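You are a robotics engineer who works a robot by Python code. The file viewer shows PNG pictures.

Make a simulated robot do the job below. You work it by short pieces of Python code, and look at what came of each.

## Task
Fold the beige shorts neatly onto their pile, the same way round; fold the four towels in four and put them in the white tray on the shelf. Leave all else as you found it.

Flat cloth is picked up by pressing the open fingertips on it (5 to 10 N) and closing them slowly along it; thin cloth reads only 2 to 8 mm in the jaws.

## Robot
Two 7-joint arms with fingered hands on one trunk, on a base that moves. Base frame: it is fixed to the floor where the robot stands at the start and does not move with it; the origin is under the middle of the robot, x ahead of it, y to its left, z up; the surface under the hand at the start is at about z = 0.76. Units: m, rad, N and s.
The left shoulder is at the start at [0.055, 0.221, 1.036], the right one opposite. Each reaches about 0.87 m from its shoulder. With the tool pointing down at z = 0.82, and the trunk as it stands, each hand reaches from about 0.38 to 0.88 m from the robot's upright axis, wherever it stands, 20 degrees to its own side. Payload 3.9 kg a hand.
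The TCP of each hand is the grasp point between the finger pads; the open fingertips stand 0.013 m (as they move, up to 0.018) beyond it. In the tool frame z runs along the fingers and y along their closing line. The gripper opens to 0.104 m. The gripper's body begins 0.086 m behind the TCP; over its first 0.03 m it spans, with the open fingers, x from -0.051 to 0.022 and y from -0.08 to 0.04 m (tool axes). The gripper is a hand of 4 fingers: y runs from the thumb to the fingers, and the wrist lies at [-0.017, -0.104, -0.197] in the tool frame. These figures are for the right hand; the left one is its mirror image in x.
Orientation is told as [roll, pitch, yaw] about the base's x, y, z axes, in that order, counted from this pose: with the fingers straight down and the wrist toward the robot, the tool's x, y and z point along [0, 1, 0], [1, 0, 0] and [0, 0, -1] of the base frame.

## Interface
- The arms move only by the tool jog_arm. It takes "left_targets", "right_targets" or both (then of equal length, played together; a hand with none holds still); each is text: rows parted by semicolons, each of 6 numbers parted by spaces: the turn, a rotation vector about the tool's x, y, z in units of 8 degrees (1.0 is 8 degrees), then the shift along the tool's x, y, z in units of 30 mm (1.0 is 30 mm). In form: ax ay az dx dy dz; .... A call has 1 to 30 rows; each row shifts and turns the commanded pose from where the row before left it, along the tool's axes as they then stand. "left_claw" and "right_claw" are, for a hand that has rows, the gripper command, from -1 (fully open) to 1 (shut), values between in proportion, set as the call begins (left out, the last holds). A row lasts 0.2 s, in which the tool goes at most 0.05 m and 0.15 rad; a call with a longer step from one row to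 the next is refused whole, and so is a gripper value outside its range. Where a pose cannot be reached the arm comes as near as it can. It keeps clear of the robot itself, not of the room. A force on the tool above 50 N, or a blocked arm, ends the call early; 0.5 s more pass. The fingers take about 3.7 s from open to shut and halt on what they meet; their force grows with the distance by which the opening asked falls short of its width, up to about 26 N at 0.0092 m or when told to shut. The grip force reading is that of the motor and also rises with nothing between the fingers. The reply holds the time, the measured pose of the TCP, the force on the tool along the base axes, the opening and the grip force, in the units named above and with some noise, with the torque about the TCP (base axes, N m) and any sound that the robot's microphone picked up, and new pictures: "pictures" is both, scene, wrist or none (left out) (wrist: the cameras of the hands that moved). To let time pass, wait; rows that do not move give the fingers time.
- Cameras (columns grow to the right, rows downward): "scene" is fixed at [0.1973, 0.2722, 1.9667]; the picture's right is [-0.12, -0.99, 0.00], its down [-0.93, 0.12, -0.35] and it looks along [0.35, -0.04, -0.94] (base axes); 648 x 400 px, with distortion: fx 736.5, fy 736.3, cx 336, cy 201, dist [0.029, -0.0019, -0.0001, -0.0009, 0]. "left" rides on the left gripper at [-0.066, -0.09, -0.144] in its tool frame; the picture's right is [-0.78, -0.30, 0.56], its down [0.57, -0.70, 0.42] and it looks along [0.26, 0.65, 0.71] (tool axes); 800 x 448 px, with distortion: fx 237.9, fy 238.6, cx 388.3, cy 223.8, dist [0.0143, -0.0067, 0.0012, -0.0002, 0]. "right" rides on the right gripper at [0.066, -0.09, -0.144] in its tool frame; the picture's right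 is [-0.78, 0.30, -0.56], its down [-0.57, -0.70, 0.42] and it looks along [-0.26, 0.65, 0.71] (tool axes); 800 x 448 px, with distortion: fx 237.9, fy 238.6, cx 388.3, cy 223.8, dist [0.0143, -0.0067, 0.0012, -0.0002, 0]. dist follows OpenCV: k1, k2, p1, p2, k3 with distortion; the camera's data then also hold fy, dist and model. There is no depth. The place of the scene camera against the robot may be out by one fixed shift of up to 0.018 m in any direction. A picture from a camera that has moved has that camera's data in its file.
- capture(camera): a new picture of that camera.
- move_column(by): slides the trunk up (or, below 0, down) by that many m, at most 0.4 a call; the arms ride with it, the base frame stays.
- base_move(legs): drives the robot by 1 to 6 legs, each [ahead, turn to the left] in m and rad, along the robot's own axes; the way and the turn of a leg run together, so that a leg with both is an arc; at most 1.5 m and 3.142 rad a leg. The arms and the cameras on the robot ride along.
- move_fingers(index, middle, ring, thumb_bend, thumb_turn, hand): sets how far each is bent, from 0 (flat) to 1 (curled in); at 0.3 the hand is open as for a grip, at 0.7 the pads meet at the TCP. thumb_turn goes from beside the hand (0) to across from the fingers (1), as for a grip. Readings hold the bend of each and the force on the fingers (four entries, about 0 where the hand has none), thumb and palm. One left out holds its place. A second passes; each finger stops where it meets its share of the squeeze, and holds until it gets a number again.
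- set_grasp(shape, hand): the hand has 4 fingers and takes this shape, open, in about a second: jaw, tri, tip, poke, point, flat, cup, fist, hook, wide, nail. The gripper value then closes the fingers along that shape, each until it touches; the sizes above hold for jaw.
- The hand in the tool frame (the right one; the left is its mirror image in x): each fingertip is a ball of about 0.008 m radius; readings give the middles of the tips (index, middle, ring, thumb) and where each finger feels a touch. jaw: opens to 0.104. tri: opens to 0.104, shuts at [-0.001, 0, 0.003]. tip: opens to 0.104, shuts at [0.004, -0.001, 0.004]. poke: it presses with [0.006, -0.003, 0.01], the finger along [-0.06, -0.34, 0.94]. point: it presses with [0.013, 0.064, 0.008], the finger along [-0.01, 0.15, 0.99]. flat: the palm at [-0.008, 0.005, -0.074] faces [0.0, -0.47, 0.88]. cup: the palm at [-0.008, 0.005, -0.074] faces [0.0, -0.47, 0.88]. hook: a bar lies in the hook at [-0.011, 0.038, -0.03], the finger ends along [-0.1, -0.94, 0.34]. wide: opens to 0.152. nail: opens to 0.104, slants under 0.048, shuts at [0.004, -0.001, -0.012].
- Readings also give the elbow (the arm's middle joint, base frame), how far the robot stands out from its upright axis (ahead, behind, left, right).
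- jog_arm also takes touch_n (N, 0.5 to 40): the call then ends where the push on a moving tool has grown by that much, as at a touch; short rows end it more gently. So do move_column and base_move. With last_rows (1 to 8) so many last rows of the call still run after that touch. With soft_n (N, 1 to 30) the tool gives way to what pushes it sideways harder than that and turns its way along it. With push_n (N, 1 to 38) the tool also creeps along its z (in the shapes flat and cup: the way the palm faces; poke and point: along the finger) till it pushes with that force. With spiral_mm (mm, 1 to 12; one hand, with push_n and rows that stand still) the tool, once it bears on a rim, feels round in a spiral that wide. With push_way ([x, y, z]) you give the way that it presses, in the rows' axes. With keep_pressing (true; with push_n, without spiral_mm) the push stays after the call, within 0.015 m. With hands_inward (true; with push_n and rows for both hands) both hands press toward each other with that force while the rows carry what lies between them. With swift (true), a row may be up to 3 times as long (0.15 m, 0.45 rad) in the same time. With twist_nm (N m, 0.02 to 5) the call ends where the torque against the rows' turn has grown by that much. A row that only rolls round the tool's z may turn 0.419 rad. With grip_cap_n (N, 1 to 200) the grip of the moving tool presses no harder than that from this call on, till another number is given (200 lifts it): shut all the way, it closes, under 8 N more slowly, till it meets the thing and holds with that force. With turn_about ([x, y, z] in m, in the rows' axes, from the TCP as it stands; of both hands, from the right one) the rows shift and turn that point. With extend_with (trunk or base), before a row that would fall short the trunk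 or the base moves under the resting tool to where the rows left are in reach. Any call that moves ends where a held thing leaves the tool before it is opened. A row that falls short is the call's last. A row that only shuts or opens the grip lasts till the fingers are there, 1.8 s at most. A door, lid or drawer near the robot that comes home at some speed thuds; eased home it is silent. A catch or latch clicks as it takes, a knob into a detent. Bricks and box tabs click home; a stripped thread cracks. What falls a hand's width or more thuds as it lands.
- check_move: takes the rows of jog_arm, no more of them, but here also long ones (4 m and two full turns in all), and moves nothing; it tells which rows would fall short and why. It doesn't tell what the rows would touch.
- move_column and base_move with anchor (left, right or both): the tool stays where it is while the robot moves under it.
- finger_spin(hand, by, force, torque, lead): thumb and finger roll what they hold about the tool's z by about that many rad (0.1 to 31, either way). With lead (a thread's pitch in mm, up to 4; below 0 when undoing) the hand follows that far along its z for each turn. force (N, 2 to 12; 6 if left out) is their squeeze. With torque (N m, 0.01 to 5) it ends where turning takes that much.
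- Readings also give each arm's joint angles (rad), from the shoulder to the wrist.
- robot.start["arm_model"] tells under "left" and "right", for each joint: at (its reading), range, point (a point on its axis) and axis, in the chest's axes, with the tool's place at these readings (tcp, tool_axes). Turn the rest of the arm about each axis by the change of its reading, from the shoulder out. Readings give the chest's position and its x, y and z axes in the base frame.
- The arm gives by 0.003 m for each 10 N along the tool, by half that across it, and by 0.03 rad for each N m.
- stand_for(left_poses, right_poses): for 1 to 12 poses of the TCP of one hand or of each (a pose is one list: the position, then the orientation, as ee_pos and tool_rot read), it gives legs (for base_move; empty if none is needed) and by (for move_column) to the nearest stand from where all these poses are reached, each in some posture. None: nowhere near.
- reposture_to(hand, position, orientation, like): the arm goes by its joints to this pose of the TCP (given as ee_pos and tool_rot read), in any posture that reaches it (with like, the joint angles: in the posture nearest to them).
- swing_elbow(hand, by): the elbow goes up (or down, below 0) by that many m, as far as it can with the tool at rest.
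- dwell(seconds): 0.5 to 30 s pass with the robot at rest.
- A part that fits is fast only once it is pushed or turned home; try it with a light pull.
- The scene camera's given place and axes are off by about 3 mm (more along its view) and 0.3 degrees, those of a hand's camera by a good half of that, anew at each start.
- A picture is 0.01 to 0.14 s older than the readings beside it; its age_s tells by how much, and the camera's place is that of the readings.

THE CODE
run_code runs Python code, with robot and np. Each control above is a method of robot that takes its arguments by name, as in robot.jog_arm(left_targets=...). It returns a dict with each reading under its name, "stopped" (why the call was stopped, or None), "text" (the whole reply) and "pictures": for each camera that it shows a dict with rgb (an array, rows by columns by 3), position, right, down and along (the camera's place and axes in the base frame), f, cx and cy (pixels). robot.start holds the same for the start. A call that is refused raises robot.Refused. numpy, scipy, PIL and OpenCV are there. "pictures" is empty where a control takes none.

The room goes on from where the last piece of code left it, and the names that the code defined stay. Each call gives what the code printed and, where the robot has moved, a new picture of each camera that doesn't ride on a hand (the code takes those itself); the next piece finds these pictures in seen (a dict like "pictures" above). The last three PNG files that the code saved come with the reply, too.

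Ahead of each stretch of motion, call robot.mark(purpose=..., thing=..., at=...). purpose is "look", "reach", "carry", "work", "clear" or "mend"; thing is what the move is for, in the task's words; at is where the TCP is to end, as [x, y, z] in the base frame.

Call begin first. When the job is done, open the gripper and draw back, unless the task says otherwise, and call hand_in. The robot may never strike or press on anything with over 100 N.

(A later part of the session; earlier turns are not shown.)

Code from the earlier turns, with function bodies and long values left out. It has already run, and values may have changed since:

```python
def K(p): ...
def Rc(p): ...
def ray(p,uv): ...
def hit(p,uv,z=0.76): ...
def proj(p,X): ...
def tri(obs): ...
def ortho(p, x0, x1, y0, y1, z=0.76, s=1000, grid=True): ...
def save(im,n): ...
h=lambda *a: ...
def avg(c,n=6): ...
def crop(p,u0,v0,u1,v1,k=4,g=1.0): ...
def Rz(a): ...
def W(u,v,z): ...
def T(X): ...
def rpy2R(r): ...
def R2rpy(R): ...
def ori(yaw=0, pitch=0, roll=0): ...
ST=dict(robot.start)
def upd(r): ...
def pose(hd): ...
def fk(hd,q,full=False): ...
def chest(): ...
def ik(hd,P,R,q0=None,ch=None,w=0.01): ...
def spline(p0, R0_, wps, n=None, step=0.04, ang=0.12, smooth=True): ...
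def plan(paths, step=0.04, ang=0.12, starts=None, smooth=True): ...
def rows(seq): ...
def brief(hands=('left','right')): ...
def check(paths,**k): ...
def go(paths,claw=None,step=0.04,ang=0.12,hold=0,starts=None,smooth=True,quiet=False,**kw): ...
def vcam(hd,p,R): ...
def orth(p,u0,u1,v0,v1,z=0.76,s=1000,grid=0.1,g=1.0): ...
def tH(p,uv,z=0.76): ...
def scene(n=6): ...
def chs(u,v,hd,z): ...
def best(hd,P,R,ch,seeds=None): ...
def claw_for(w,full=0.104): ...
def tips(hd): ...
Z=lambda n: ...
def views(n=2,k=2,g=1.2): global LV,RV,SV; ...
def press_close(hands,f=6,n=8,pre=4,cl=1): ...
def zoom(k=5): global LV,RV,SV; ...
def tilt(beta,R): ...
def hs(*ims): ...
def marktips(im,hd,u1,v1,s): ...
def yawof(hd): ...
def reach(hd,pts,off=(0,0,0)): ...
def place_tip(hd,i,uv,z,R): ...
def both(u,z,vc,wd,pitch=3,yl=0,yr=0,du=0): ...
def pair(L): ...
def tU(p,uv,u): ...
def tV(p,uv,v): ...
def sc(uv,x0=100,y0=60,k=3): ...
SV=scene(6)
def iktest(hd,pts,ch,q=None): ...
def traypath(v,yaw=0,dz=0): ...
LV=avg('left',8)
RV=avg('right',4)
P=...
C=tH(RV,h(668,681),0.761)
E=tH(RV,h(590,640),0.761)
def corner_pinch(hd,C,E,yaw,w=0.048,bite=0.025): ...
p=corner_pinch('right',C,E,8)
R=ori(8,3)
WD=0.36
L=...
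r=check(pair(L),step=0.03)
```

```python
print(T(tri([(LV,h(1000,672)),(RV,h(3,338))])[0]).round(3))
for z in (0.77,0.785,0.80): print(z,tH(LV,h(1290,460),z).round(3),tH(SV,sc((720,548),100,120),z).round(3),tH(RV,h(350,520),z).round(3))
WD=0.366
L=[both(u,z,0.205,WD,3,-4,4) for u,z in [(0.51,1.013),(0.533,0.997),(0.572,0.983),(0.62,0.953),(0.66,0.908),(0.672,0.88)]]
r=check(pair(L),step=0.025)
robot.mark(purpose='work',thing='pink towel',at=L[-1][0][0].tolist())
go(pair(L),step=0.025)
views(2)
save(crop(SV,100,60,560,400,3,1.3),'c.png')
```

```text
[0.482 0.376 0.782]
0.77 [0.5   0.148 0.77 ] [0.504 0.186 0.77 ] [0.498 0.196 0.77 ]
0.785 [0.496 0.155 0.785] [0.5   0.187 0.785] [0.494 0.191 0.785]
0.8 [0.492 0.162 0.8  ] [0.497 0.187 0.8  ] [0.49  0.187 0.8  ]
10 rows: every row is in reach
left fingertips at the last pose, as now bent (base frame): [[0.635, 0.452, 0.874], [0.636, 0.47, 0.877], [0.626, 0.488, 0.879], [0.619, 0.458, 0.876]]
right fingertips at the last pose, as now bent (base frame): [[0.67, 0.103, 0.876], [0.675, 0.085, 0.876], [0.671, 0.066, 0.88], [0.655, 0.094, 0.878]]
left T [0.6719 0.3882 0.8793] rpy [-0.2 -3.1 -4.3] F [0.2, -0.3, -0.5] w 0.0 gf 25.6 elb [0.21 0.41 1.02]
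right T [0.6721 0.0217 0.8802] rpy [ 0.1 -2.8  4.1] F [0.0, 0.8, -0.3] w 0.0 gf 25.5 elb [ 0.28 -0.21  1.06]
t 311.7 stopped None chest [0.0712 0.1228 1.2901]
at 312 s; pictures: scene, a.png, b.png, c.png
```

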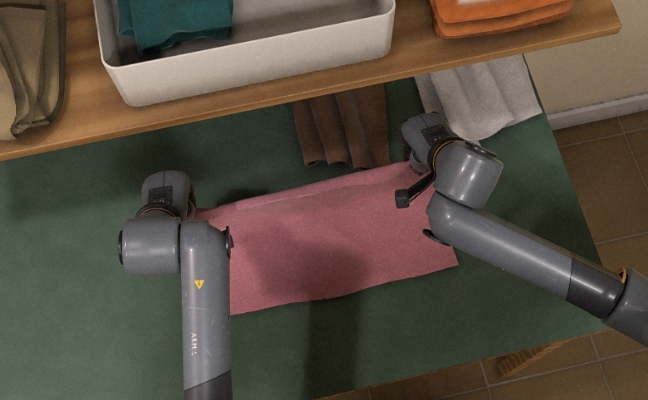

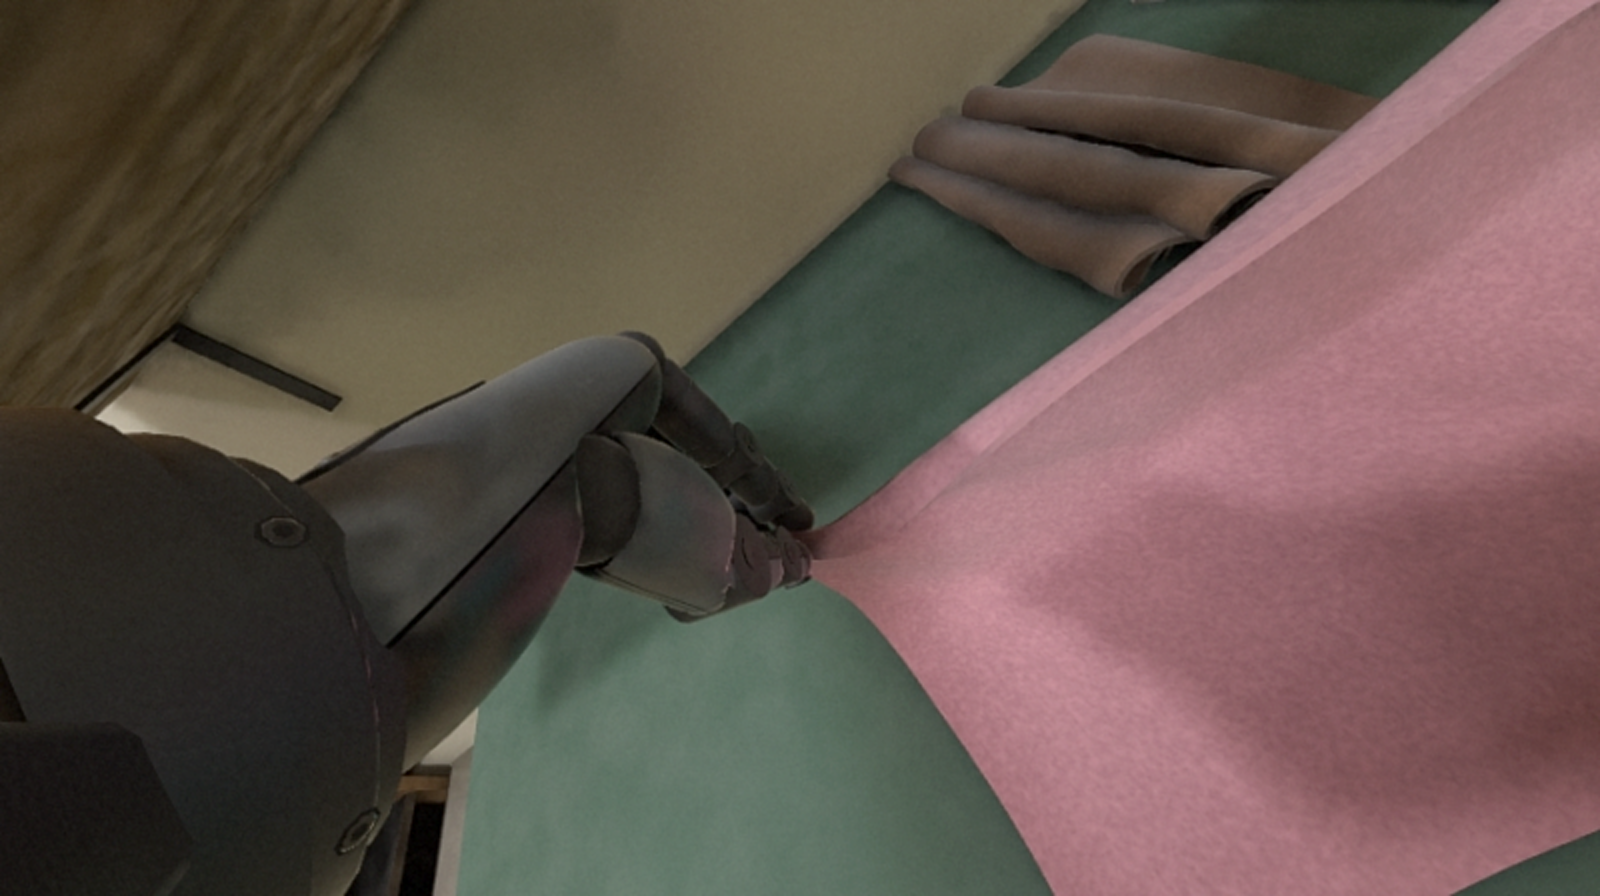

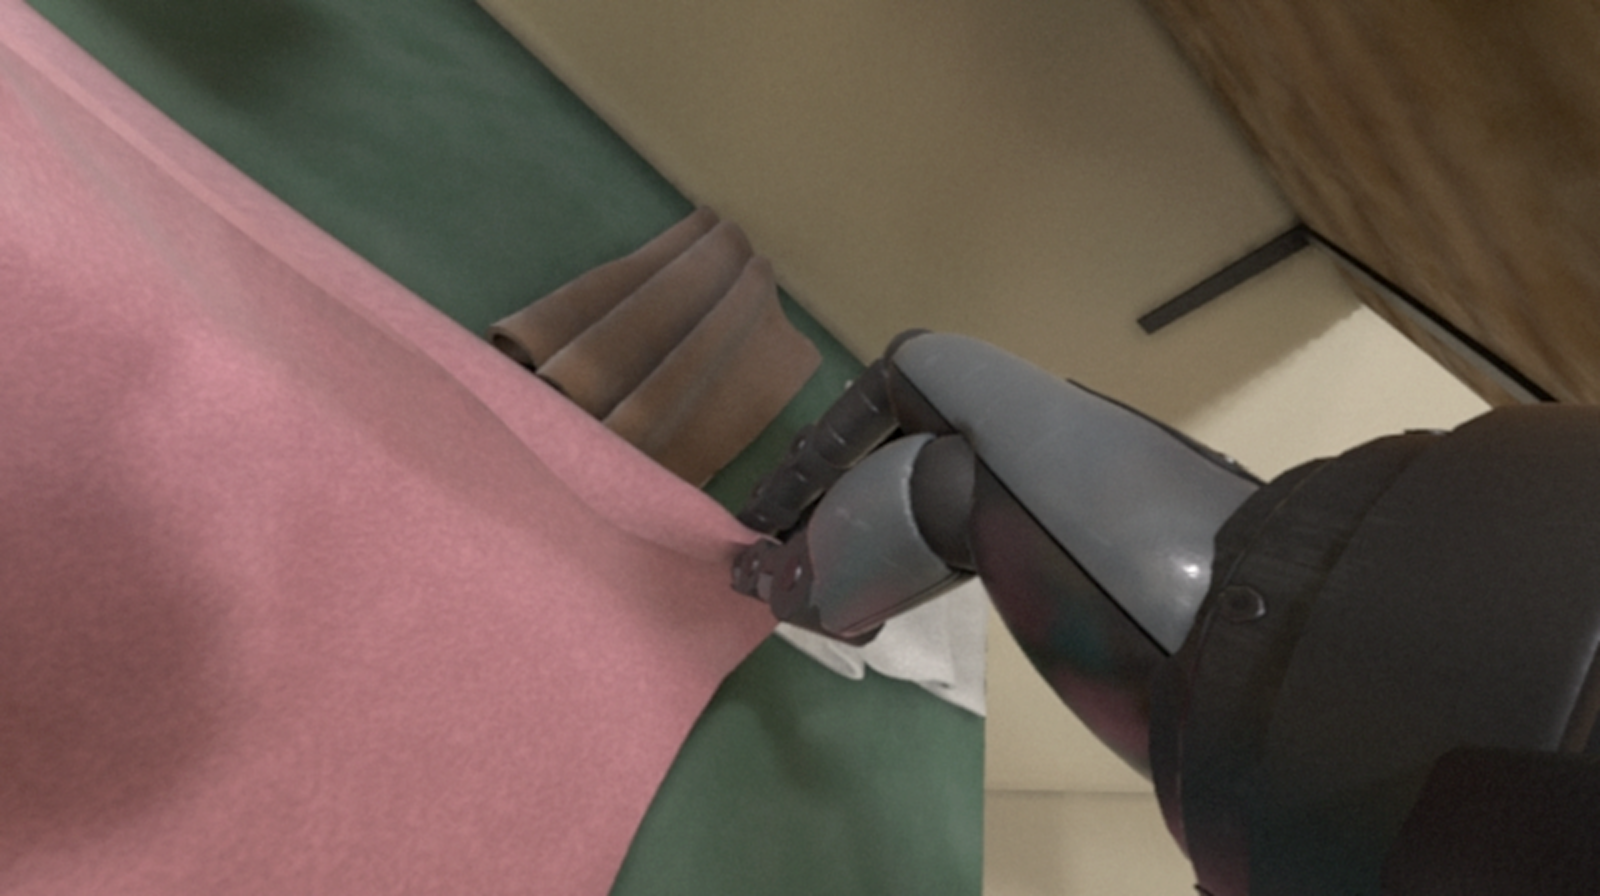

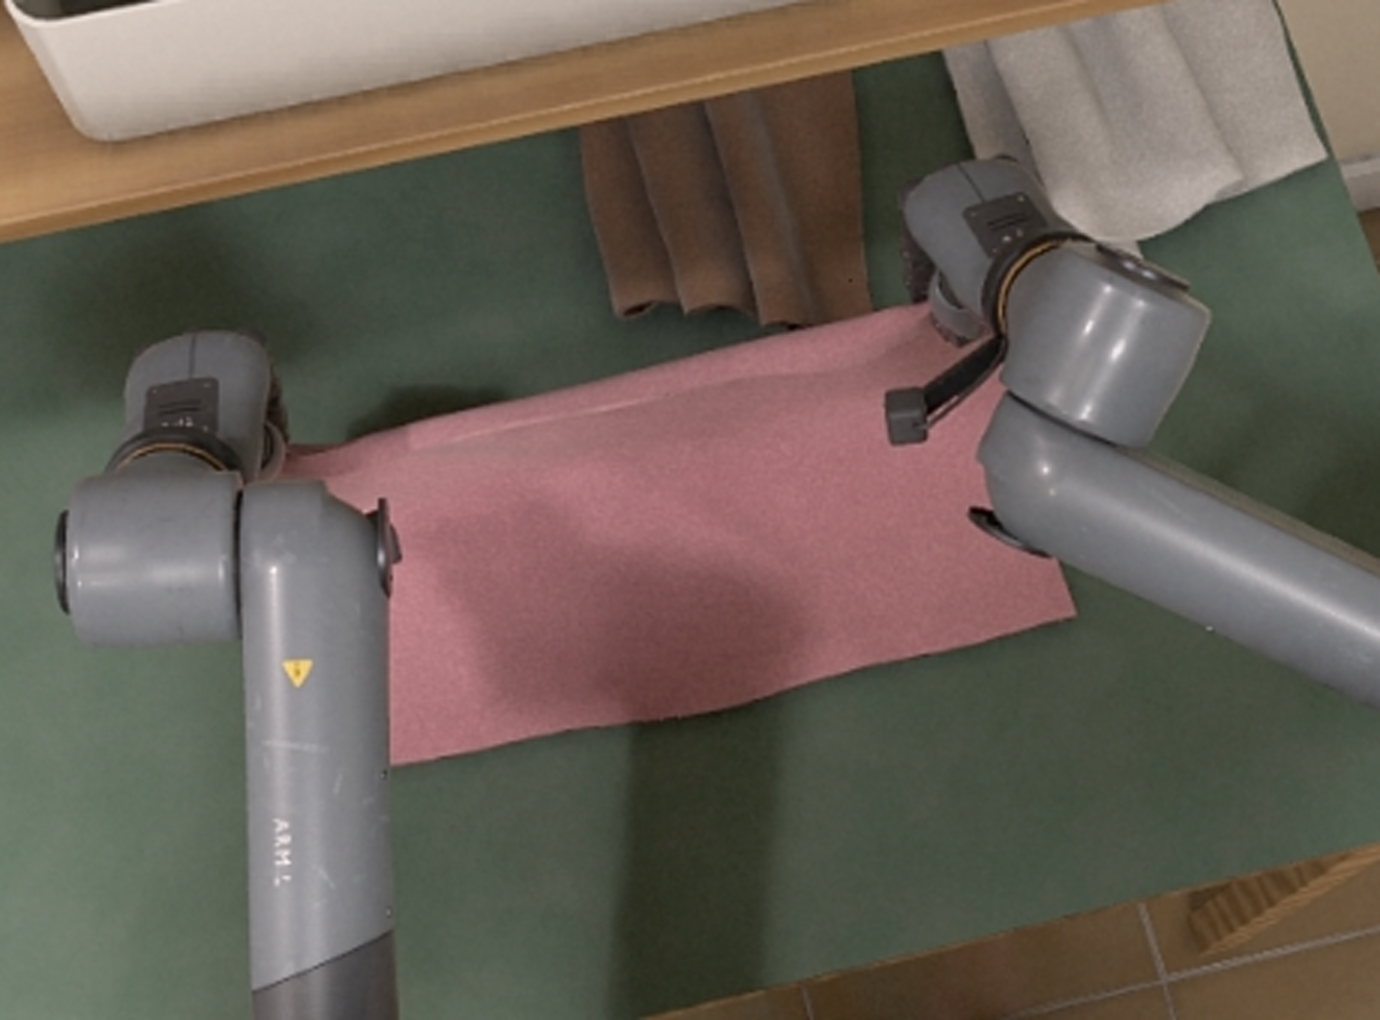

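```python
E=np.array([tH(SV,sc(uv),0.761) for uv in [(392,766),(560,732),(700,714),(850,672),(1075,615)]]);print(E.round(3))
lv=tH(LV,h(1053,893),0.761);rv=tH(RV,h(609,893),0.761);print(lv.round(3),rv.round(3),tH(LV,h(1590,835),0.761).round(3))
print([tH(LV,h(*uv),0.761).round(3) for uv in [(980,765),(920,675)]],[tH(RV,h(*uv),0.761).round(3) for uv in [(650,800),(710,695)]])
```

```text
[[ 0.527  0.366  0.761]
 [ 0.524  0.272  0.761]
 [ 0.516  0.194  0.761]
 [ 0.52   0.107  0.761]
 [ 0.522 -0.025  0.761]]
[0.558 0.393 0.761] [ 0.571 -0.023  0.761] [0.519 0.255 0.761]
[array([0.601, 0.393, 0.761]), array([0.644, 0.397, 0.761])] [array([ 0.604, -0.023,  0.761]), array([ 0.656, -0.03 ,  0.761])]
at 312 s; pictures: none, as the robot has not moved
```

```python
L=[both(u,z,vc,WD,3,-3,4,du=0.002) for u,z,vc in [(0.64,0.872,0.199),(0.60,0.853,0.193),(0.565,0.825,0.19),(0.549,0.802,0.189)]]
robot.mark(purpose='work',thing='pink towel',at=L[-1][0][0].tolist())
go(pair(L),step=0.02)
views(2)
save(orth(SV,0.4,0.8,-0.1,0.55,0.77,1600,0.05,1.3),'c.png')
```

```text
left T [0.5505 0.3717 0.8022] rpy [ 0.1 -3.1 -3.1] F [0.0, -0.2, -0.4] w 0.0 gf 26.3 elb [0.09 0.4  1.01]
right T [0.5468 0.0068 0.8013] rpy [ 0.  -3.2  4. ] F [0.5, 0.2, -0.6] w 0.0 gf 25.9 elb [ 0.17 -0.24  1.04]
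t 314.1 stopped None chest [0.0711 0.123  1.2905]
at 314 s; pictures: scene, a.png, b.png, c.png
```

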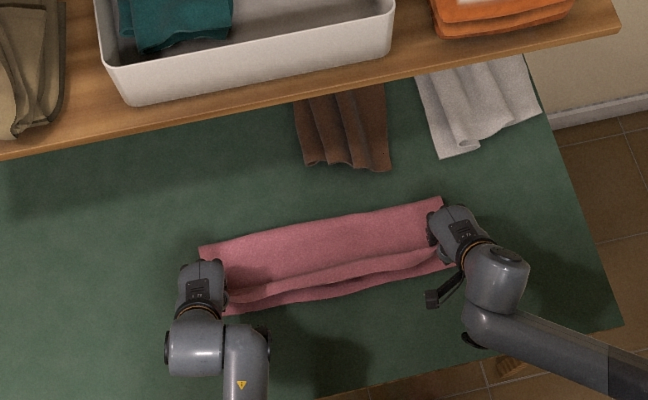

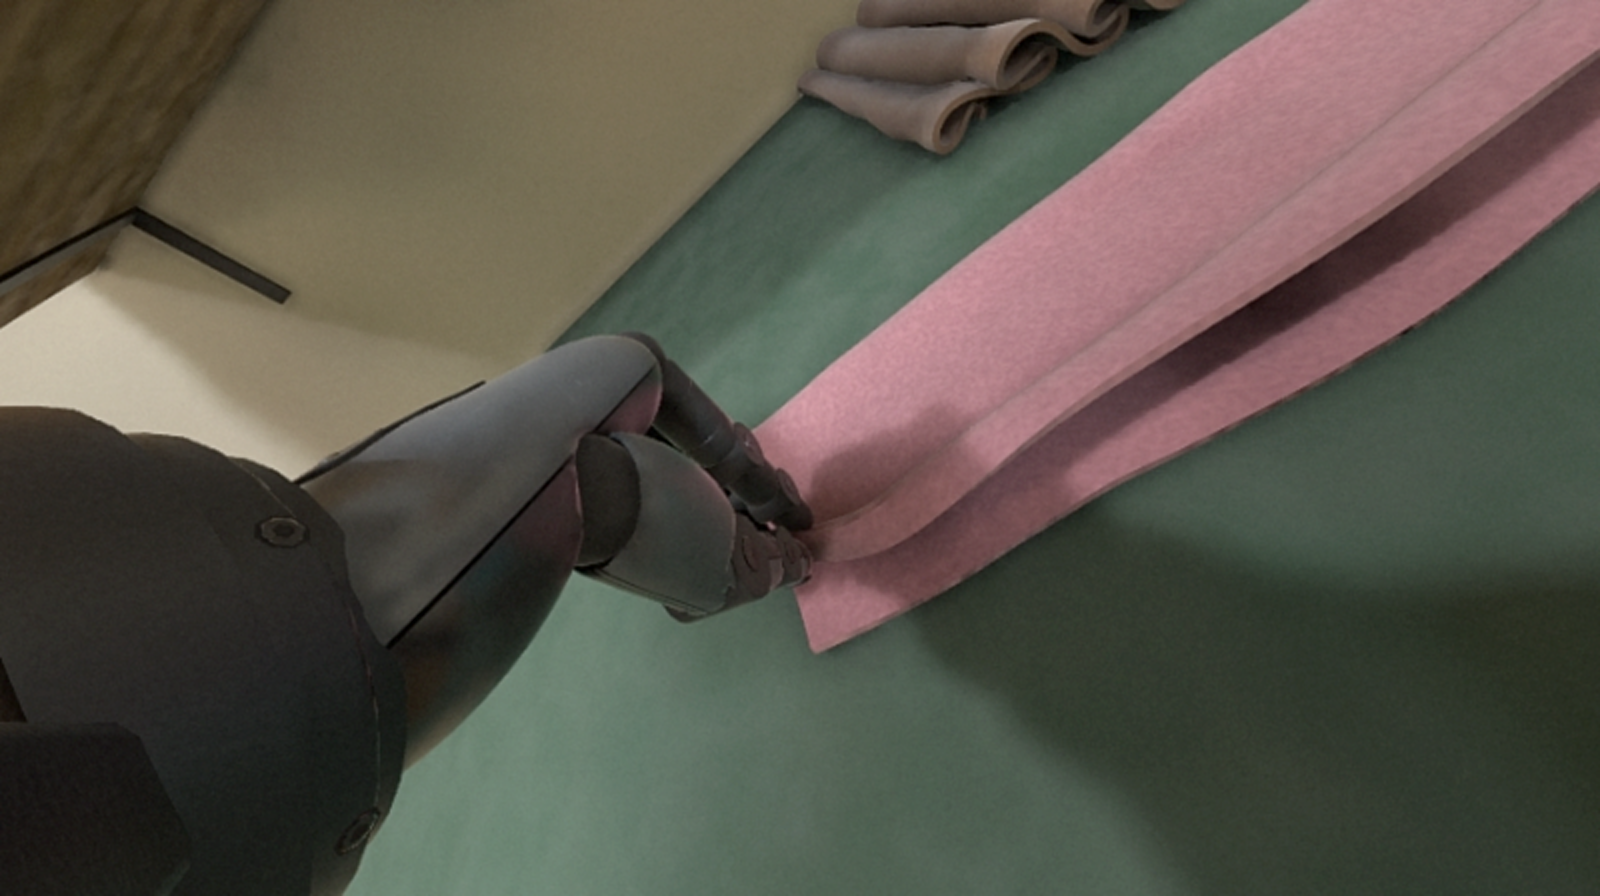

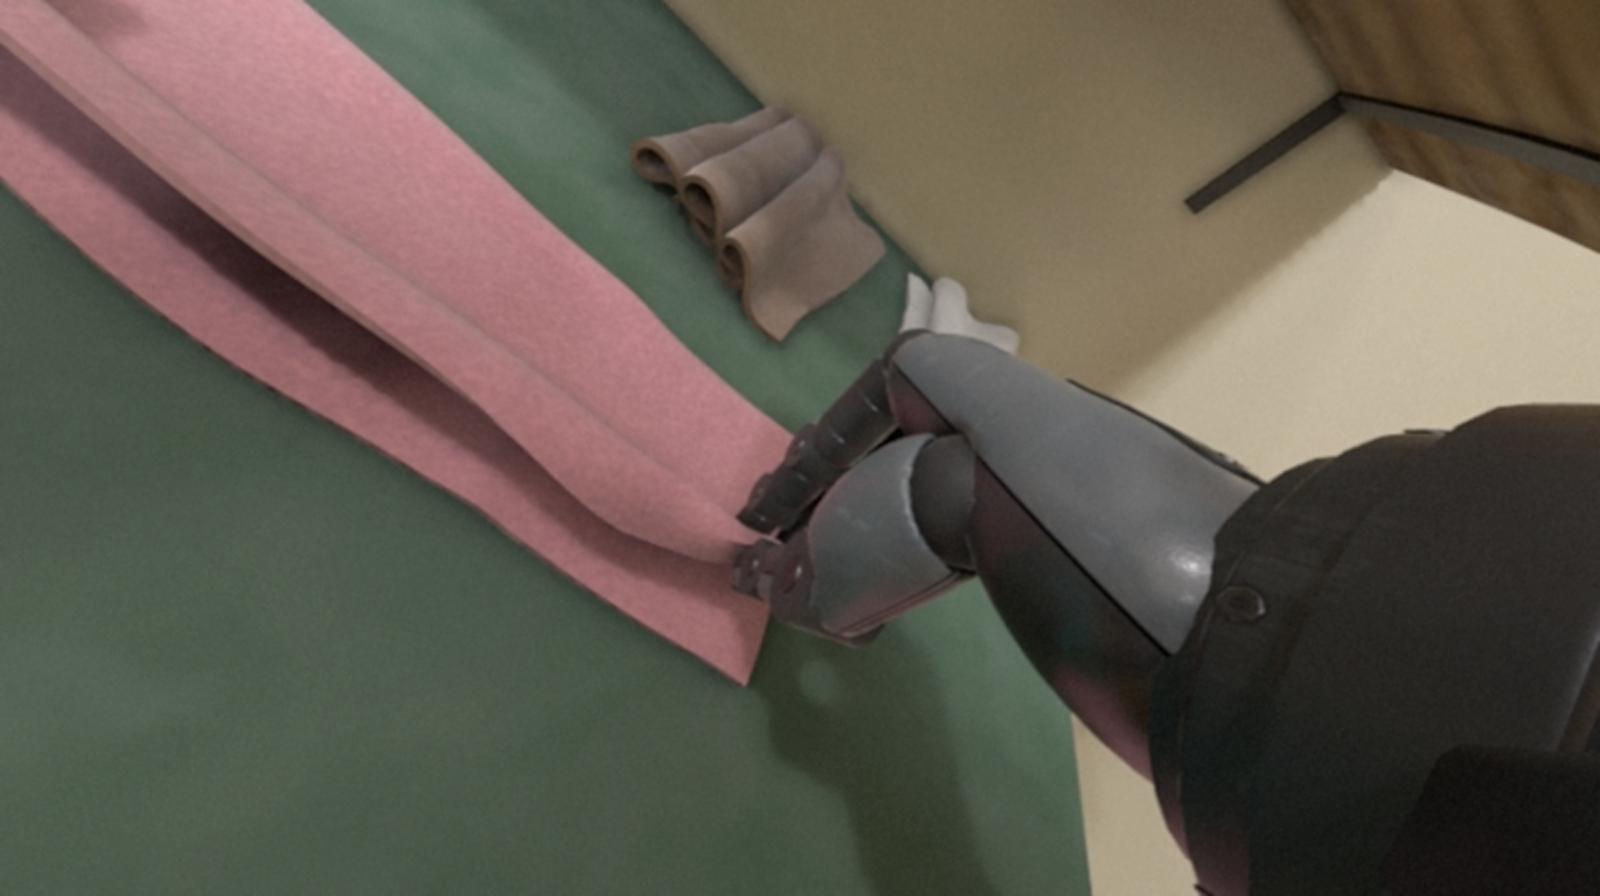

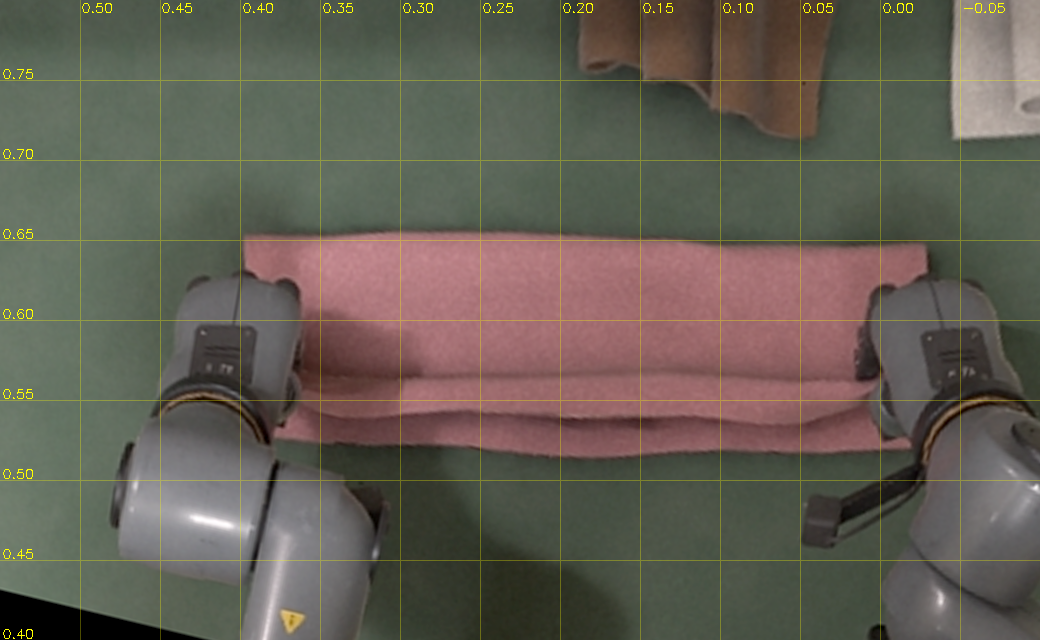

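```python
go(pair([both(0.547,0.795,0.189,WD,3,-3,4,du=0.002)]),step=0.01,quiet=True)
robot.mark(purpose='clear',thing='pink towel',at=both(0.53,0.84,0.189,WD)[0][0].tolist())
go(pair([both(0.541,0.796,0.189,WD,3,-3,4,du=0.002)]),step=0.0011,claw={'left':claw_for(0.052),'right':claw_for(0.048)})
go(pair([both(0.538,0.815,0.189,WD,3,-3,4,du=0.002),both(0.53,0.84,0.189,WD,3,-5,6,du=0.002)]),step=0.02)
views(3)
save(orth(SV,0.4,0.8,-0.1,0.55,0.765,1600,0.05,1.3),'c.png')
```

```text
left T [0.5437 0.372  0.7965] rpy [ 0. -3. -3.] F [0.2, 0.2, -0.7] w 0.0516 gf 0.1 elb [0.08 0.4  1.01]
right T [0.5397 0.0055 0.797 ] rpy [-0.2 -2.8  3.7] F [0.5, -0.4, -0.3] w 0.0476 gf 0.1 elb [ 0.17 -0.25  1.04]
t 316.8 stopped None chest [0.0711 0.1226 1.2897]
left T [0.5317 0.372  0.8395] rpy [ 0.2 -2.8 -5. ] F [0.1, 0.1, -0.8] w 0.0516 gf 0.0 elb [0.07 0.41 1.01]
right T [0.5267 0.005  0.8397] rpy [-0.1 -3.   6.2] F [0.5, -0.2, -0.7] w 0.0476 gf 0.0 elb [ 0.17 -0.26  1.05]
t 317.9 stopped None chest [0.0707 0.1225 1.2897]
at 318 s; pictures: scene, a.png, b.png, c.png
```

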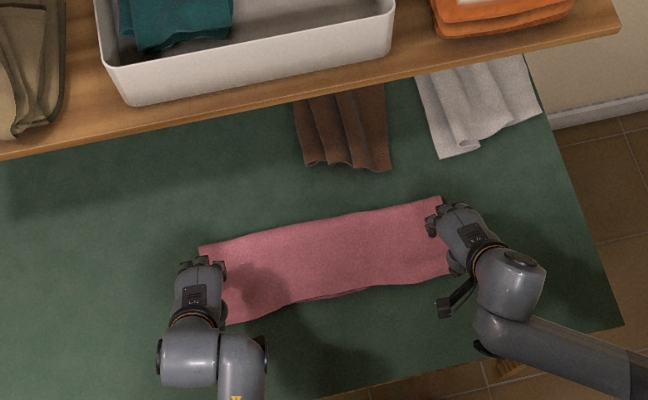

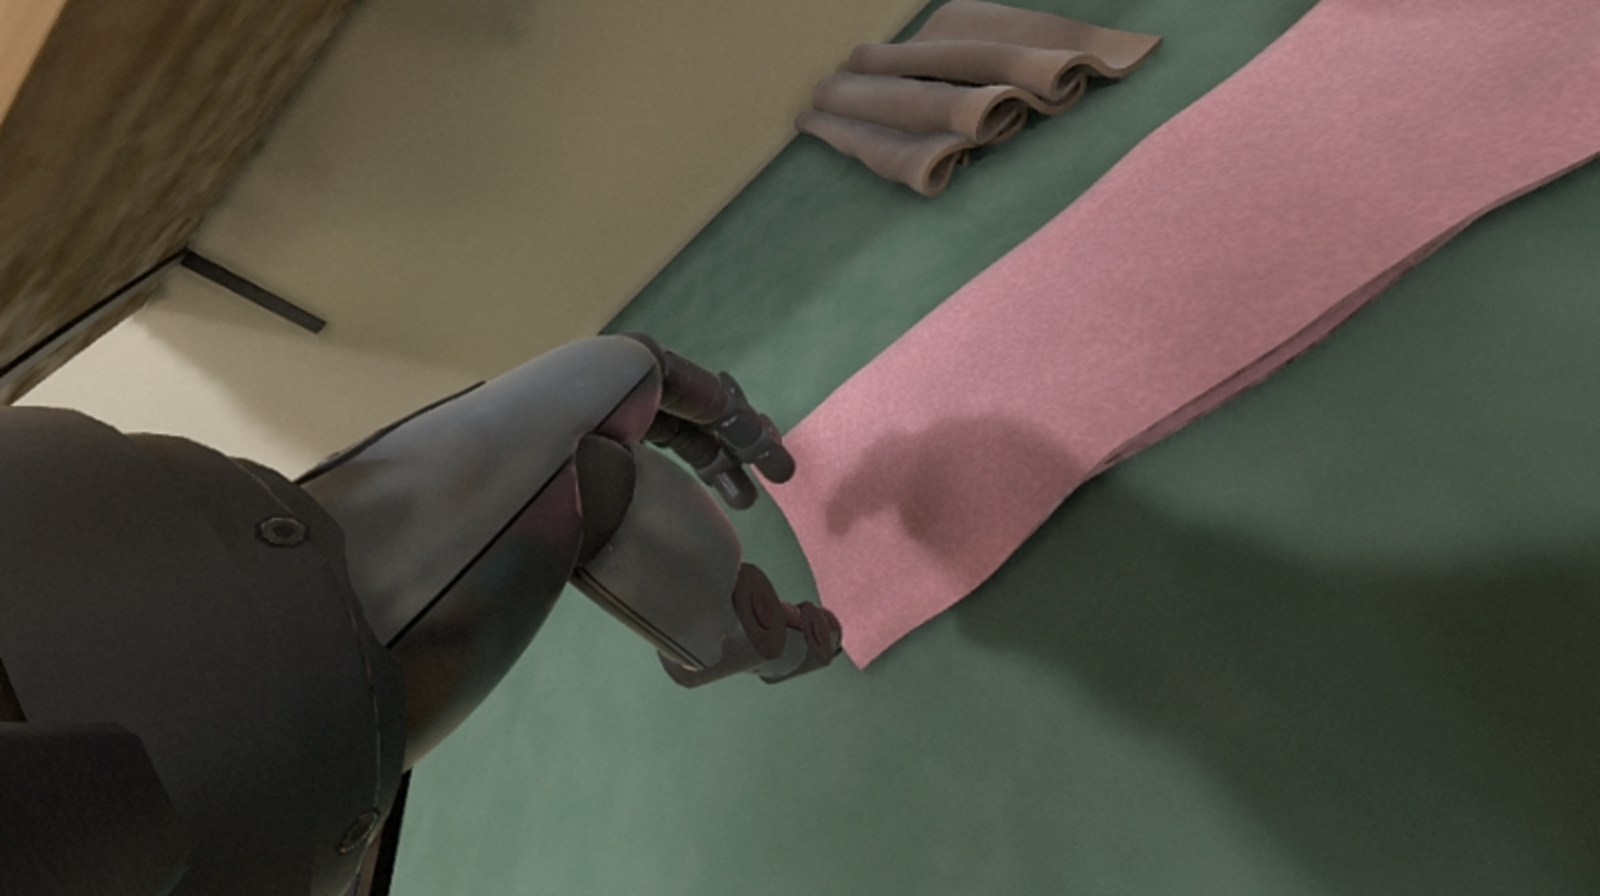

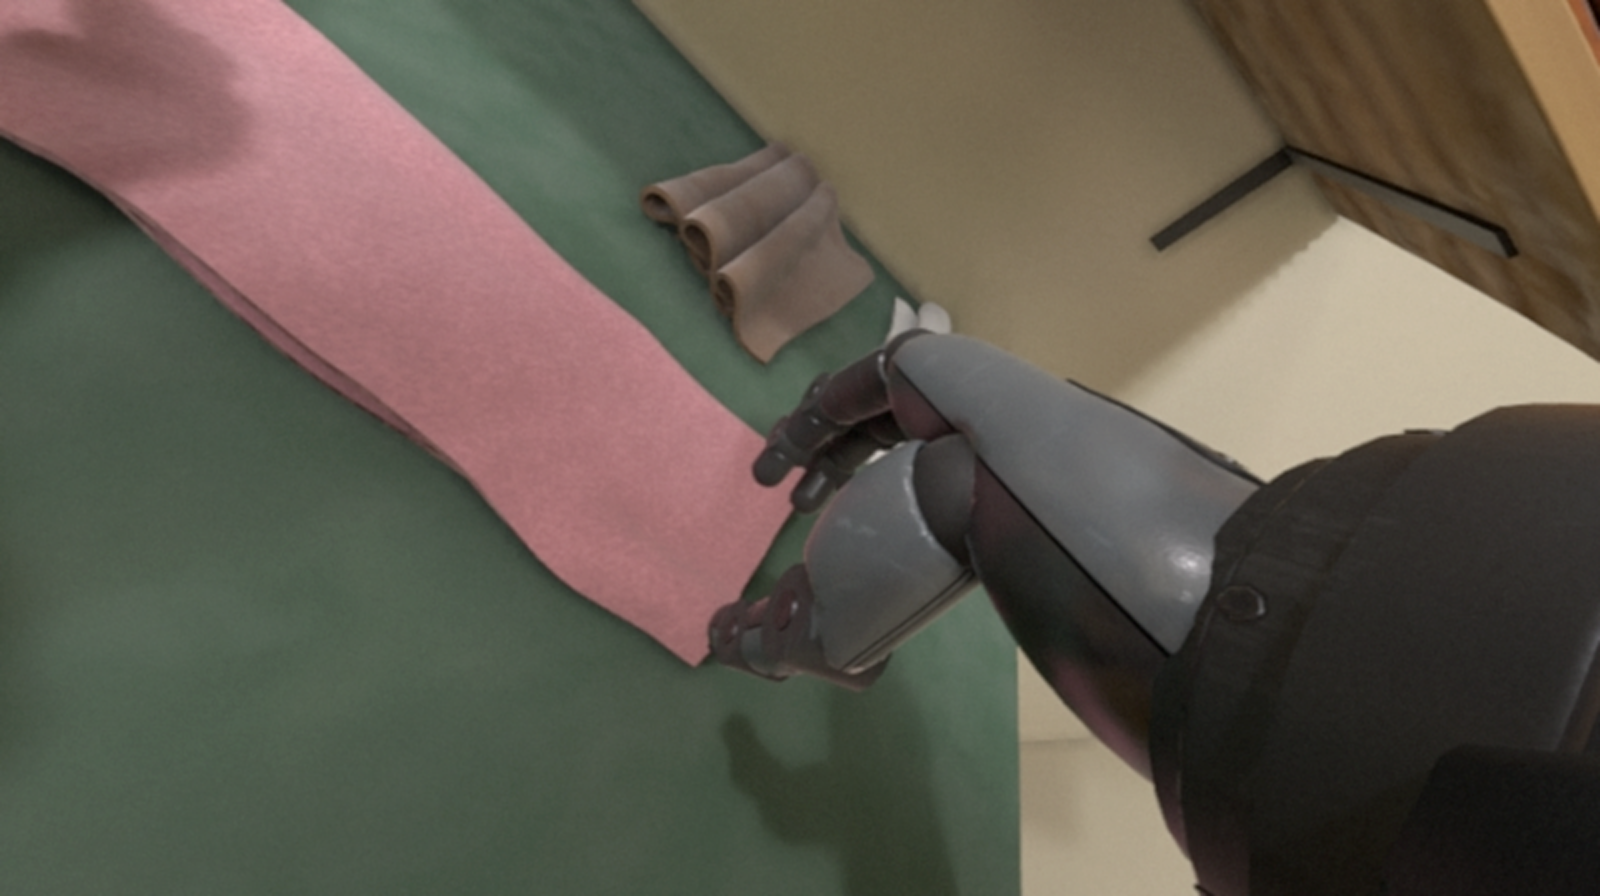

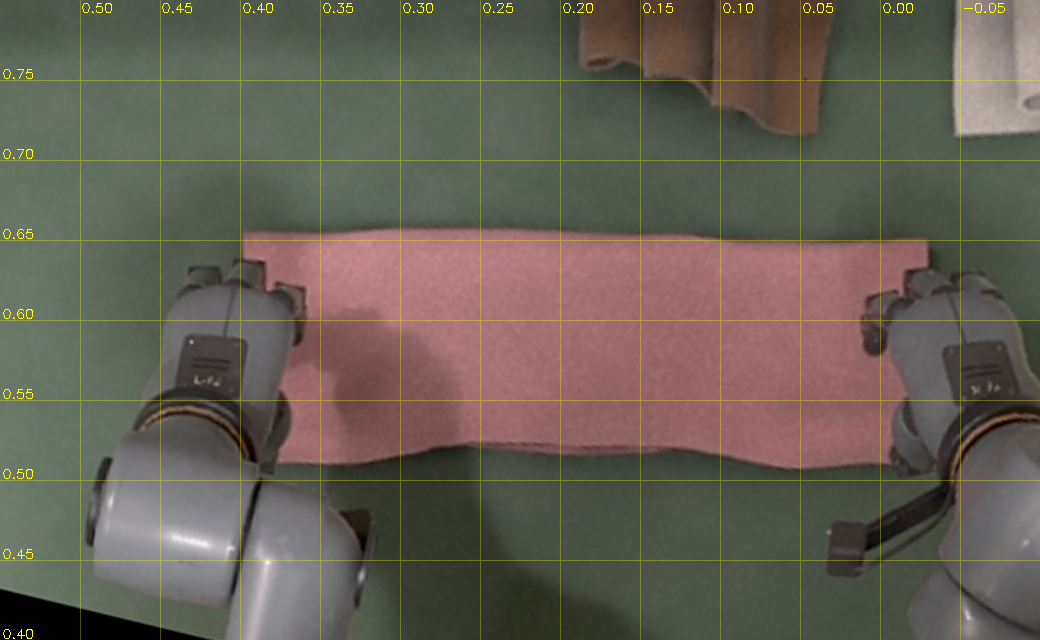

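```python
print([tH(RV,h(*uv),0.764).round(3) for uv in [(697,666),(745,590),(790,515)]],[tH(LV,h(*uv),0.764).round(3) for uv in [(862,669),(815,585),(770,495)]])
robot.mark(purpose='reach',thing='pink towel',at=W(0.582,0.002,0.773).tolist())
upd(robot.base_move(legs=[[0.05,0.0]]));brief();print(ST['robot x, y, heading'],ST['stands out'])
LF=ori(-88,-4)
P={'left':[(W(0.582,0.28,0.85),ori(-33,0)),(W(0.582,0.09,0.84),ori(-73,-3)),(W(0.582,0.003,0.805),LF)],
   'right':[(W(0.575,-0.09,0.85),ori(12,3)),(W(0.57,-0.19,0.855),ori(22,3)),(W(0.565,-0.21,0.855),ori(28,3))]}
P2={k:v+[(v[-1][0]-np.array([0,0,0.033 if k=='left' else 0]),v[-1][1])] for k,v in P.items()}
r=check(P2,step=0.035,ang=0.13)
if 'every row' in r['text']:
    go(P,claw={'left':claw_for(0.052)},step=0.035,ang=0.13)
    views(3)
    print(tips('left').round(3))
```

```text
[array([ 0.504, -0.018,  0.764]), array([ 0.55 , -0.023,  0.764]), array([ 0.609, -0.028,  0.764])] [array([0.506, 0.393, 0.764]), array([0.553, 0.396, 0.764]), array([0.622, 0.398, 0.764])]
left T [0.5811 0.3732 0.8404] rpy [ 0.2 -2.8 -5. ] F [0.2, 0.5, -0.3] w 0.0516 gf 0.1 elb [0.12 0.42 1.01]
right T [0.5766 0.007  0.84  ] rpy [ 0.  -2.8  6.2] F [1.0, 0.0, 0.0] w 0.0476 gf 0.1 elb [ 0.22 -0.26  1.05]
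t 319.4 stopped None chest [0.1198 0.1237 1.2899]
[0.1111, 0.1371, 0.125] [0.54, 0.24, 0.35, 0.47]
13 rows: every row is in reach
left fingertips at the last pose, as now bent (base frame): [[0.574, 0.031, 0.765], [0.594, 0.034, 0.766], [0.615, 0.038, 0.768], [0.574, 0.101, 0.771]]
right fingertips at the last pose, as now bent (base frame): [[0.606, -0.121, 0.852], [0.618, -0.139, 0.852], [0.629, -0.156, 0.856], [0.558, -0.166, 0.85]]
left T [0.5825 0.0032 0.8051] rpy [ -0.    4.1 -87.9] F [0.1, 0.0, -0.2] w 0.0516 gf 0.1 elb [0.37 0.36 1.06]
right T [ 0.5651 -0.2096  0.8541] rpy [ 0.  -2.9 27.8] F [0.6, -0.5, 0.2] w 0.0476 gf 0.1 elb [ 0.21 -0.38  1.25]
t 322.4 stopped None chest [0.1207 0.1242 1.2898]
[[ 0.574 -0.031  0.799]
 [ 0.595 -0.03   0.8  ]
 [ 0.616 -0.028  0.802]
 [ 0.581  0.038  0.805]]
at 322 s; pictures: scene, a.png, b.png
```

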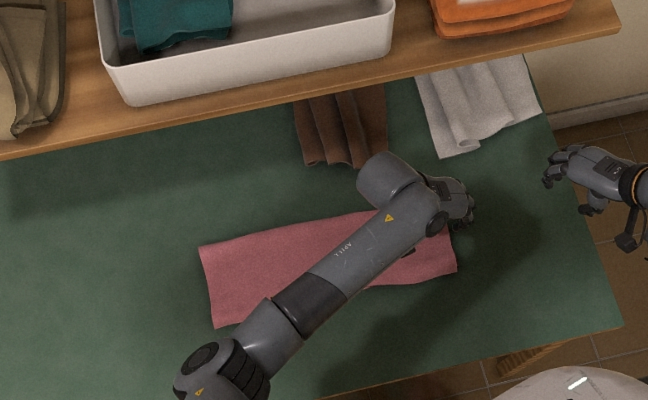

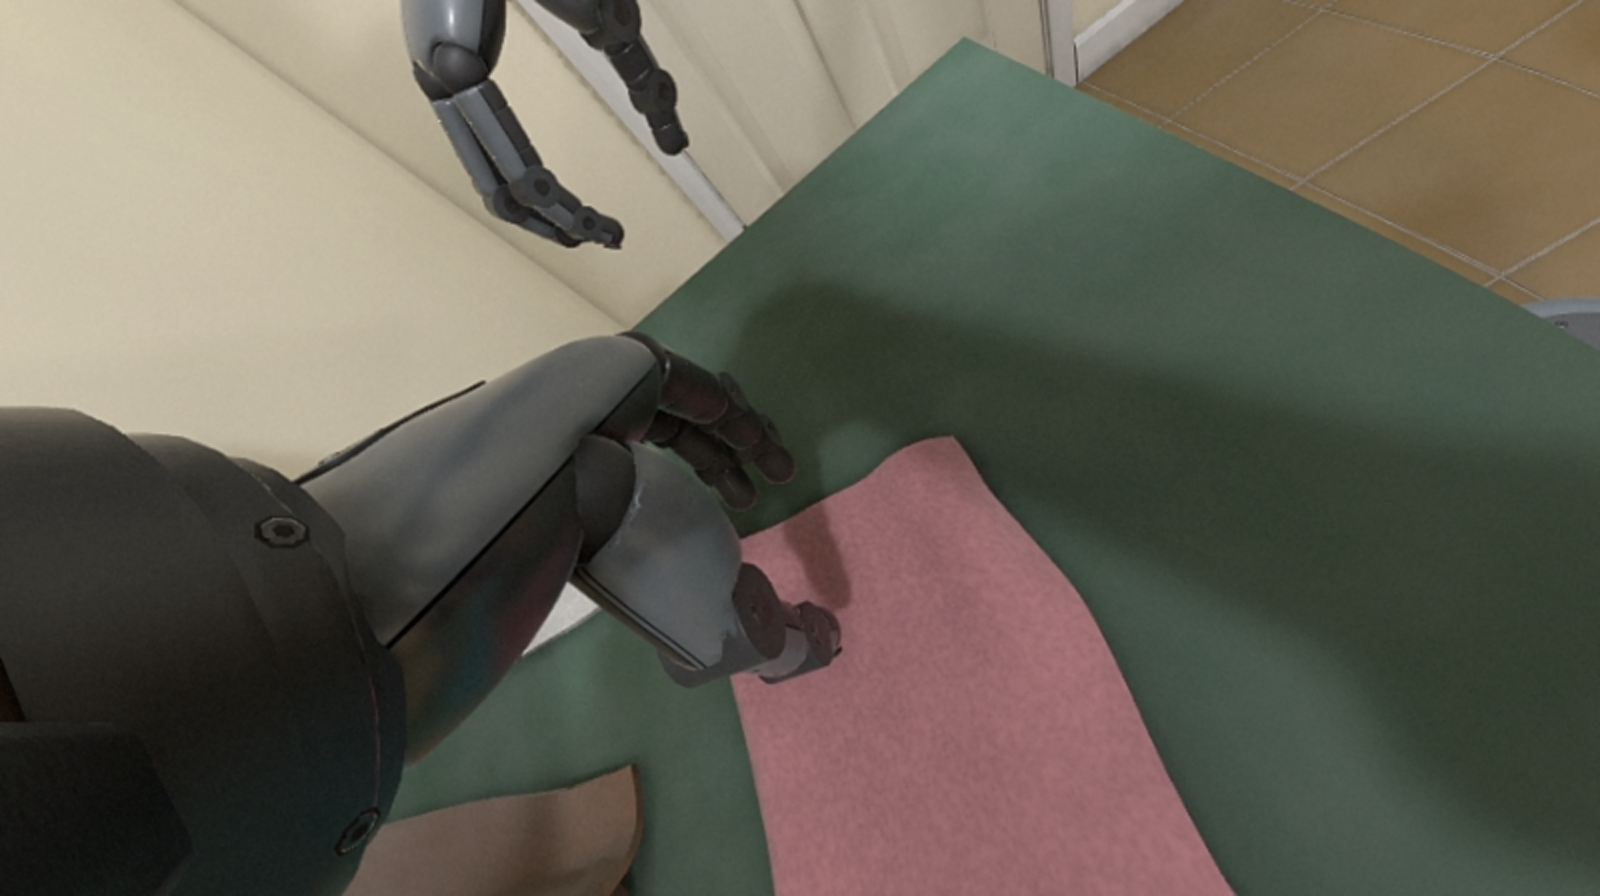

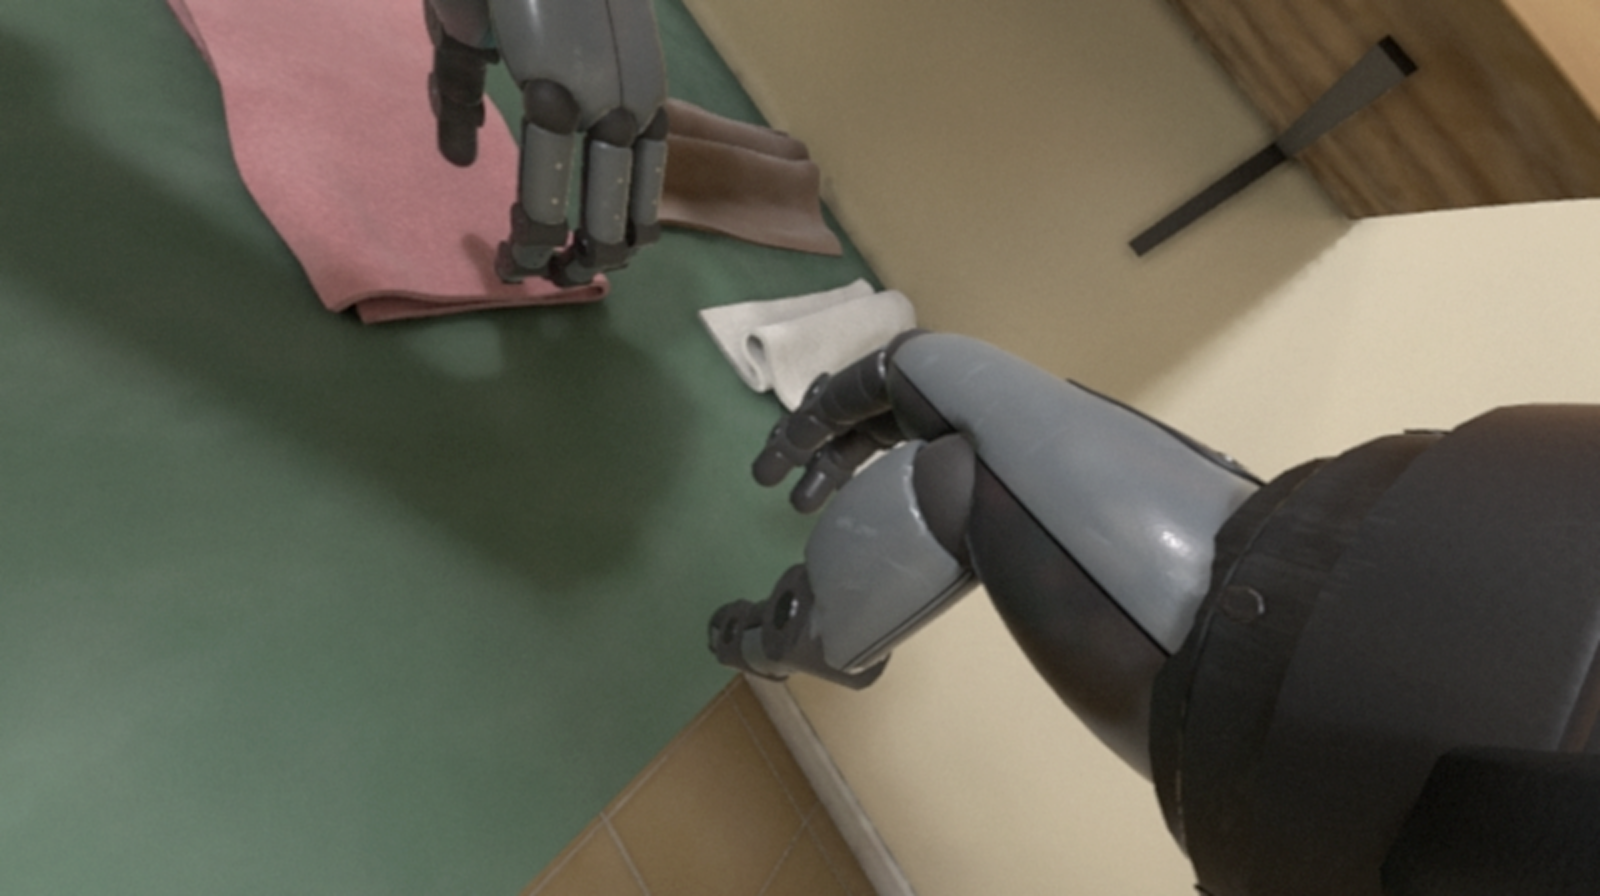

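```python
E=np.array([tH(LV,h(*uv),0.766) for uv in [(745,538),(800,512),(860,483),(952,436),(735,690)]]);print(E.round(3))
print([tH(RV,h(*uv),0.761).round(3) for uv in [(363,322),(480,310),(600,300)]])
ve=E[:2,1].mean()
go({'left':[(W(0.58,ve-0.011+0.0335,0.778),LF)]},step=0.014);print(tips('left').round(3))
press_close(['left'],f=6,n=6,pre=4)
views(3)
save(hs(crop(RV,140,60,340,200,4,1.6),crop(LV,350,200,490,340,4,1.6)),'c.png')
```

```text
[[ 0.618 -0.03   0.766]
 [ 0.586 -0.026  0.766]
 [ 0.554 -0.022  0.766]
 [ 0.51  -0.017  0.766]
 [ 0.646  0.032  0.766]]
[array([ 0.515, -0.024,  0.761]), array([ 0.566, -0.025,  0.761]), array([ 0.638, -0.028,  0.761])]
left T [ 0.5813 -0.005   0.7773] rpy [ -0.1   4.1 -87.8] F [0.1, 0.3, -0.2] w 0.0516 gf 0.1 elb [0.37 0.34 1.06]
t 323.4 stopped None chest [0.1213 0.1234 1.2898]
[[ 0.572 -0.039  0.771]
 [ 0.593 -0.038  0.772]
 [ 0.614 -0.036  0.774]
 [ 0.579  0.03   0.777]]
left T [ 0.5806 -0.0057  0.7717] rpy [  0.    3.8 -87.8] F [0.1, 0.5, 6.2] w 0.0519 gf 0.0 elb [0.37 0.34 1.06]
t 324.5 stopped None chest [0.1202 0.1241 1.2901]
left T [ 0.5805 -0.0042  0.771 ] rpy [  0.1   4.3 -87.7] F [-1.1, 2.9, 6.6] w 0.0 gf 25.9 elb [0.37 0.34 1.06]
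t 328.8 stopped None chest [0.1204 0.1245 1.29  ]
left [[0.574, -0.001, 0.769], [0.592, -0.003, 0.767], [0.61, -0.004, 0.771], [0.58, 0.017, 0.77]]
at 329 s; pictures: scene, a.png, b.png, c.png
```

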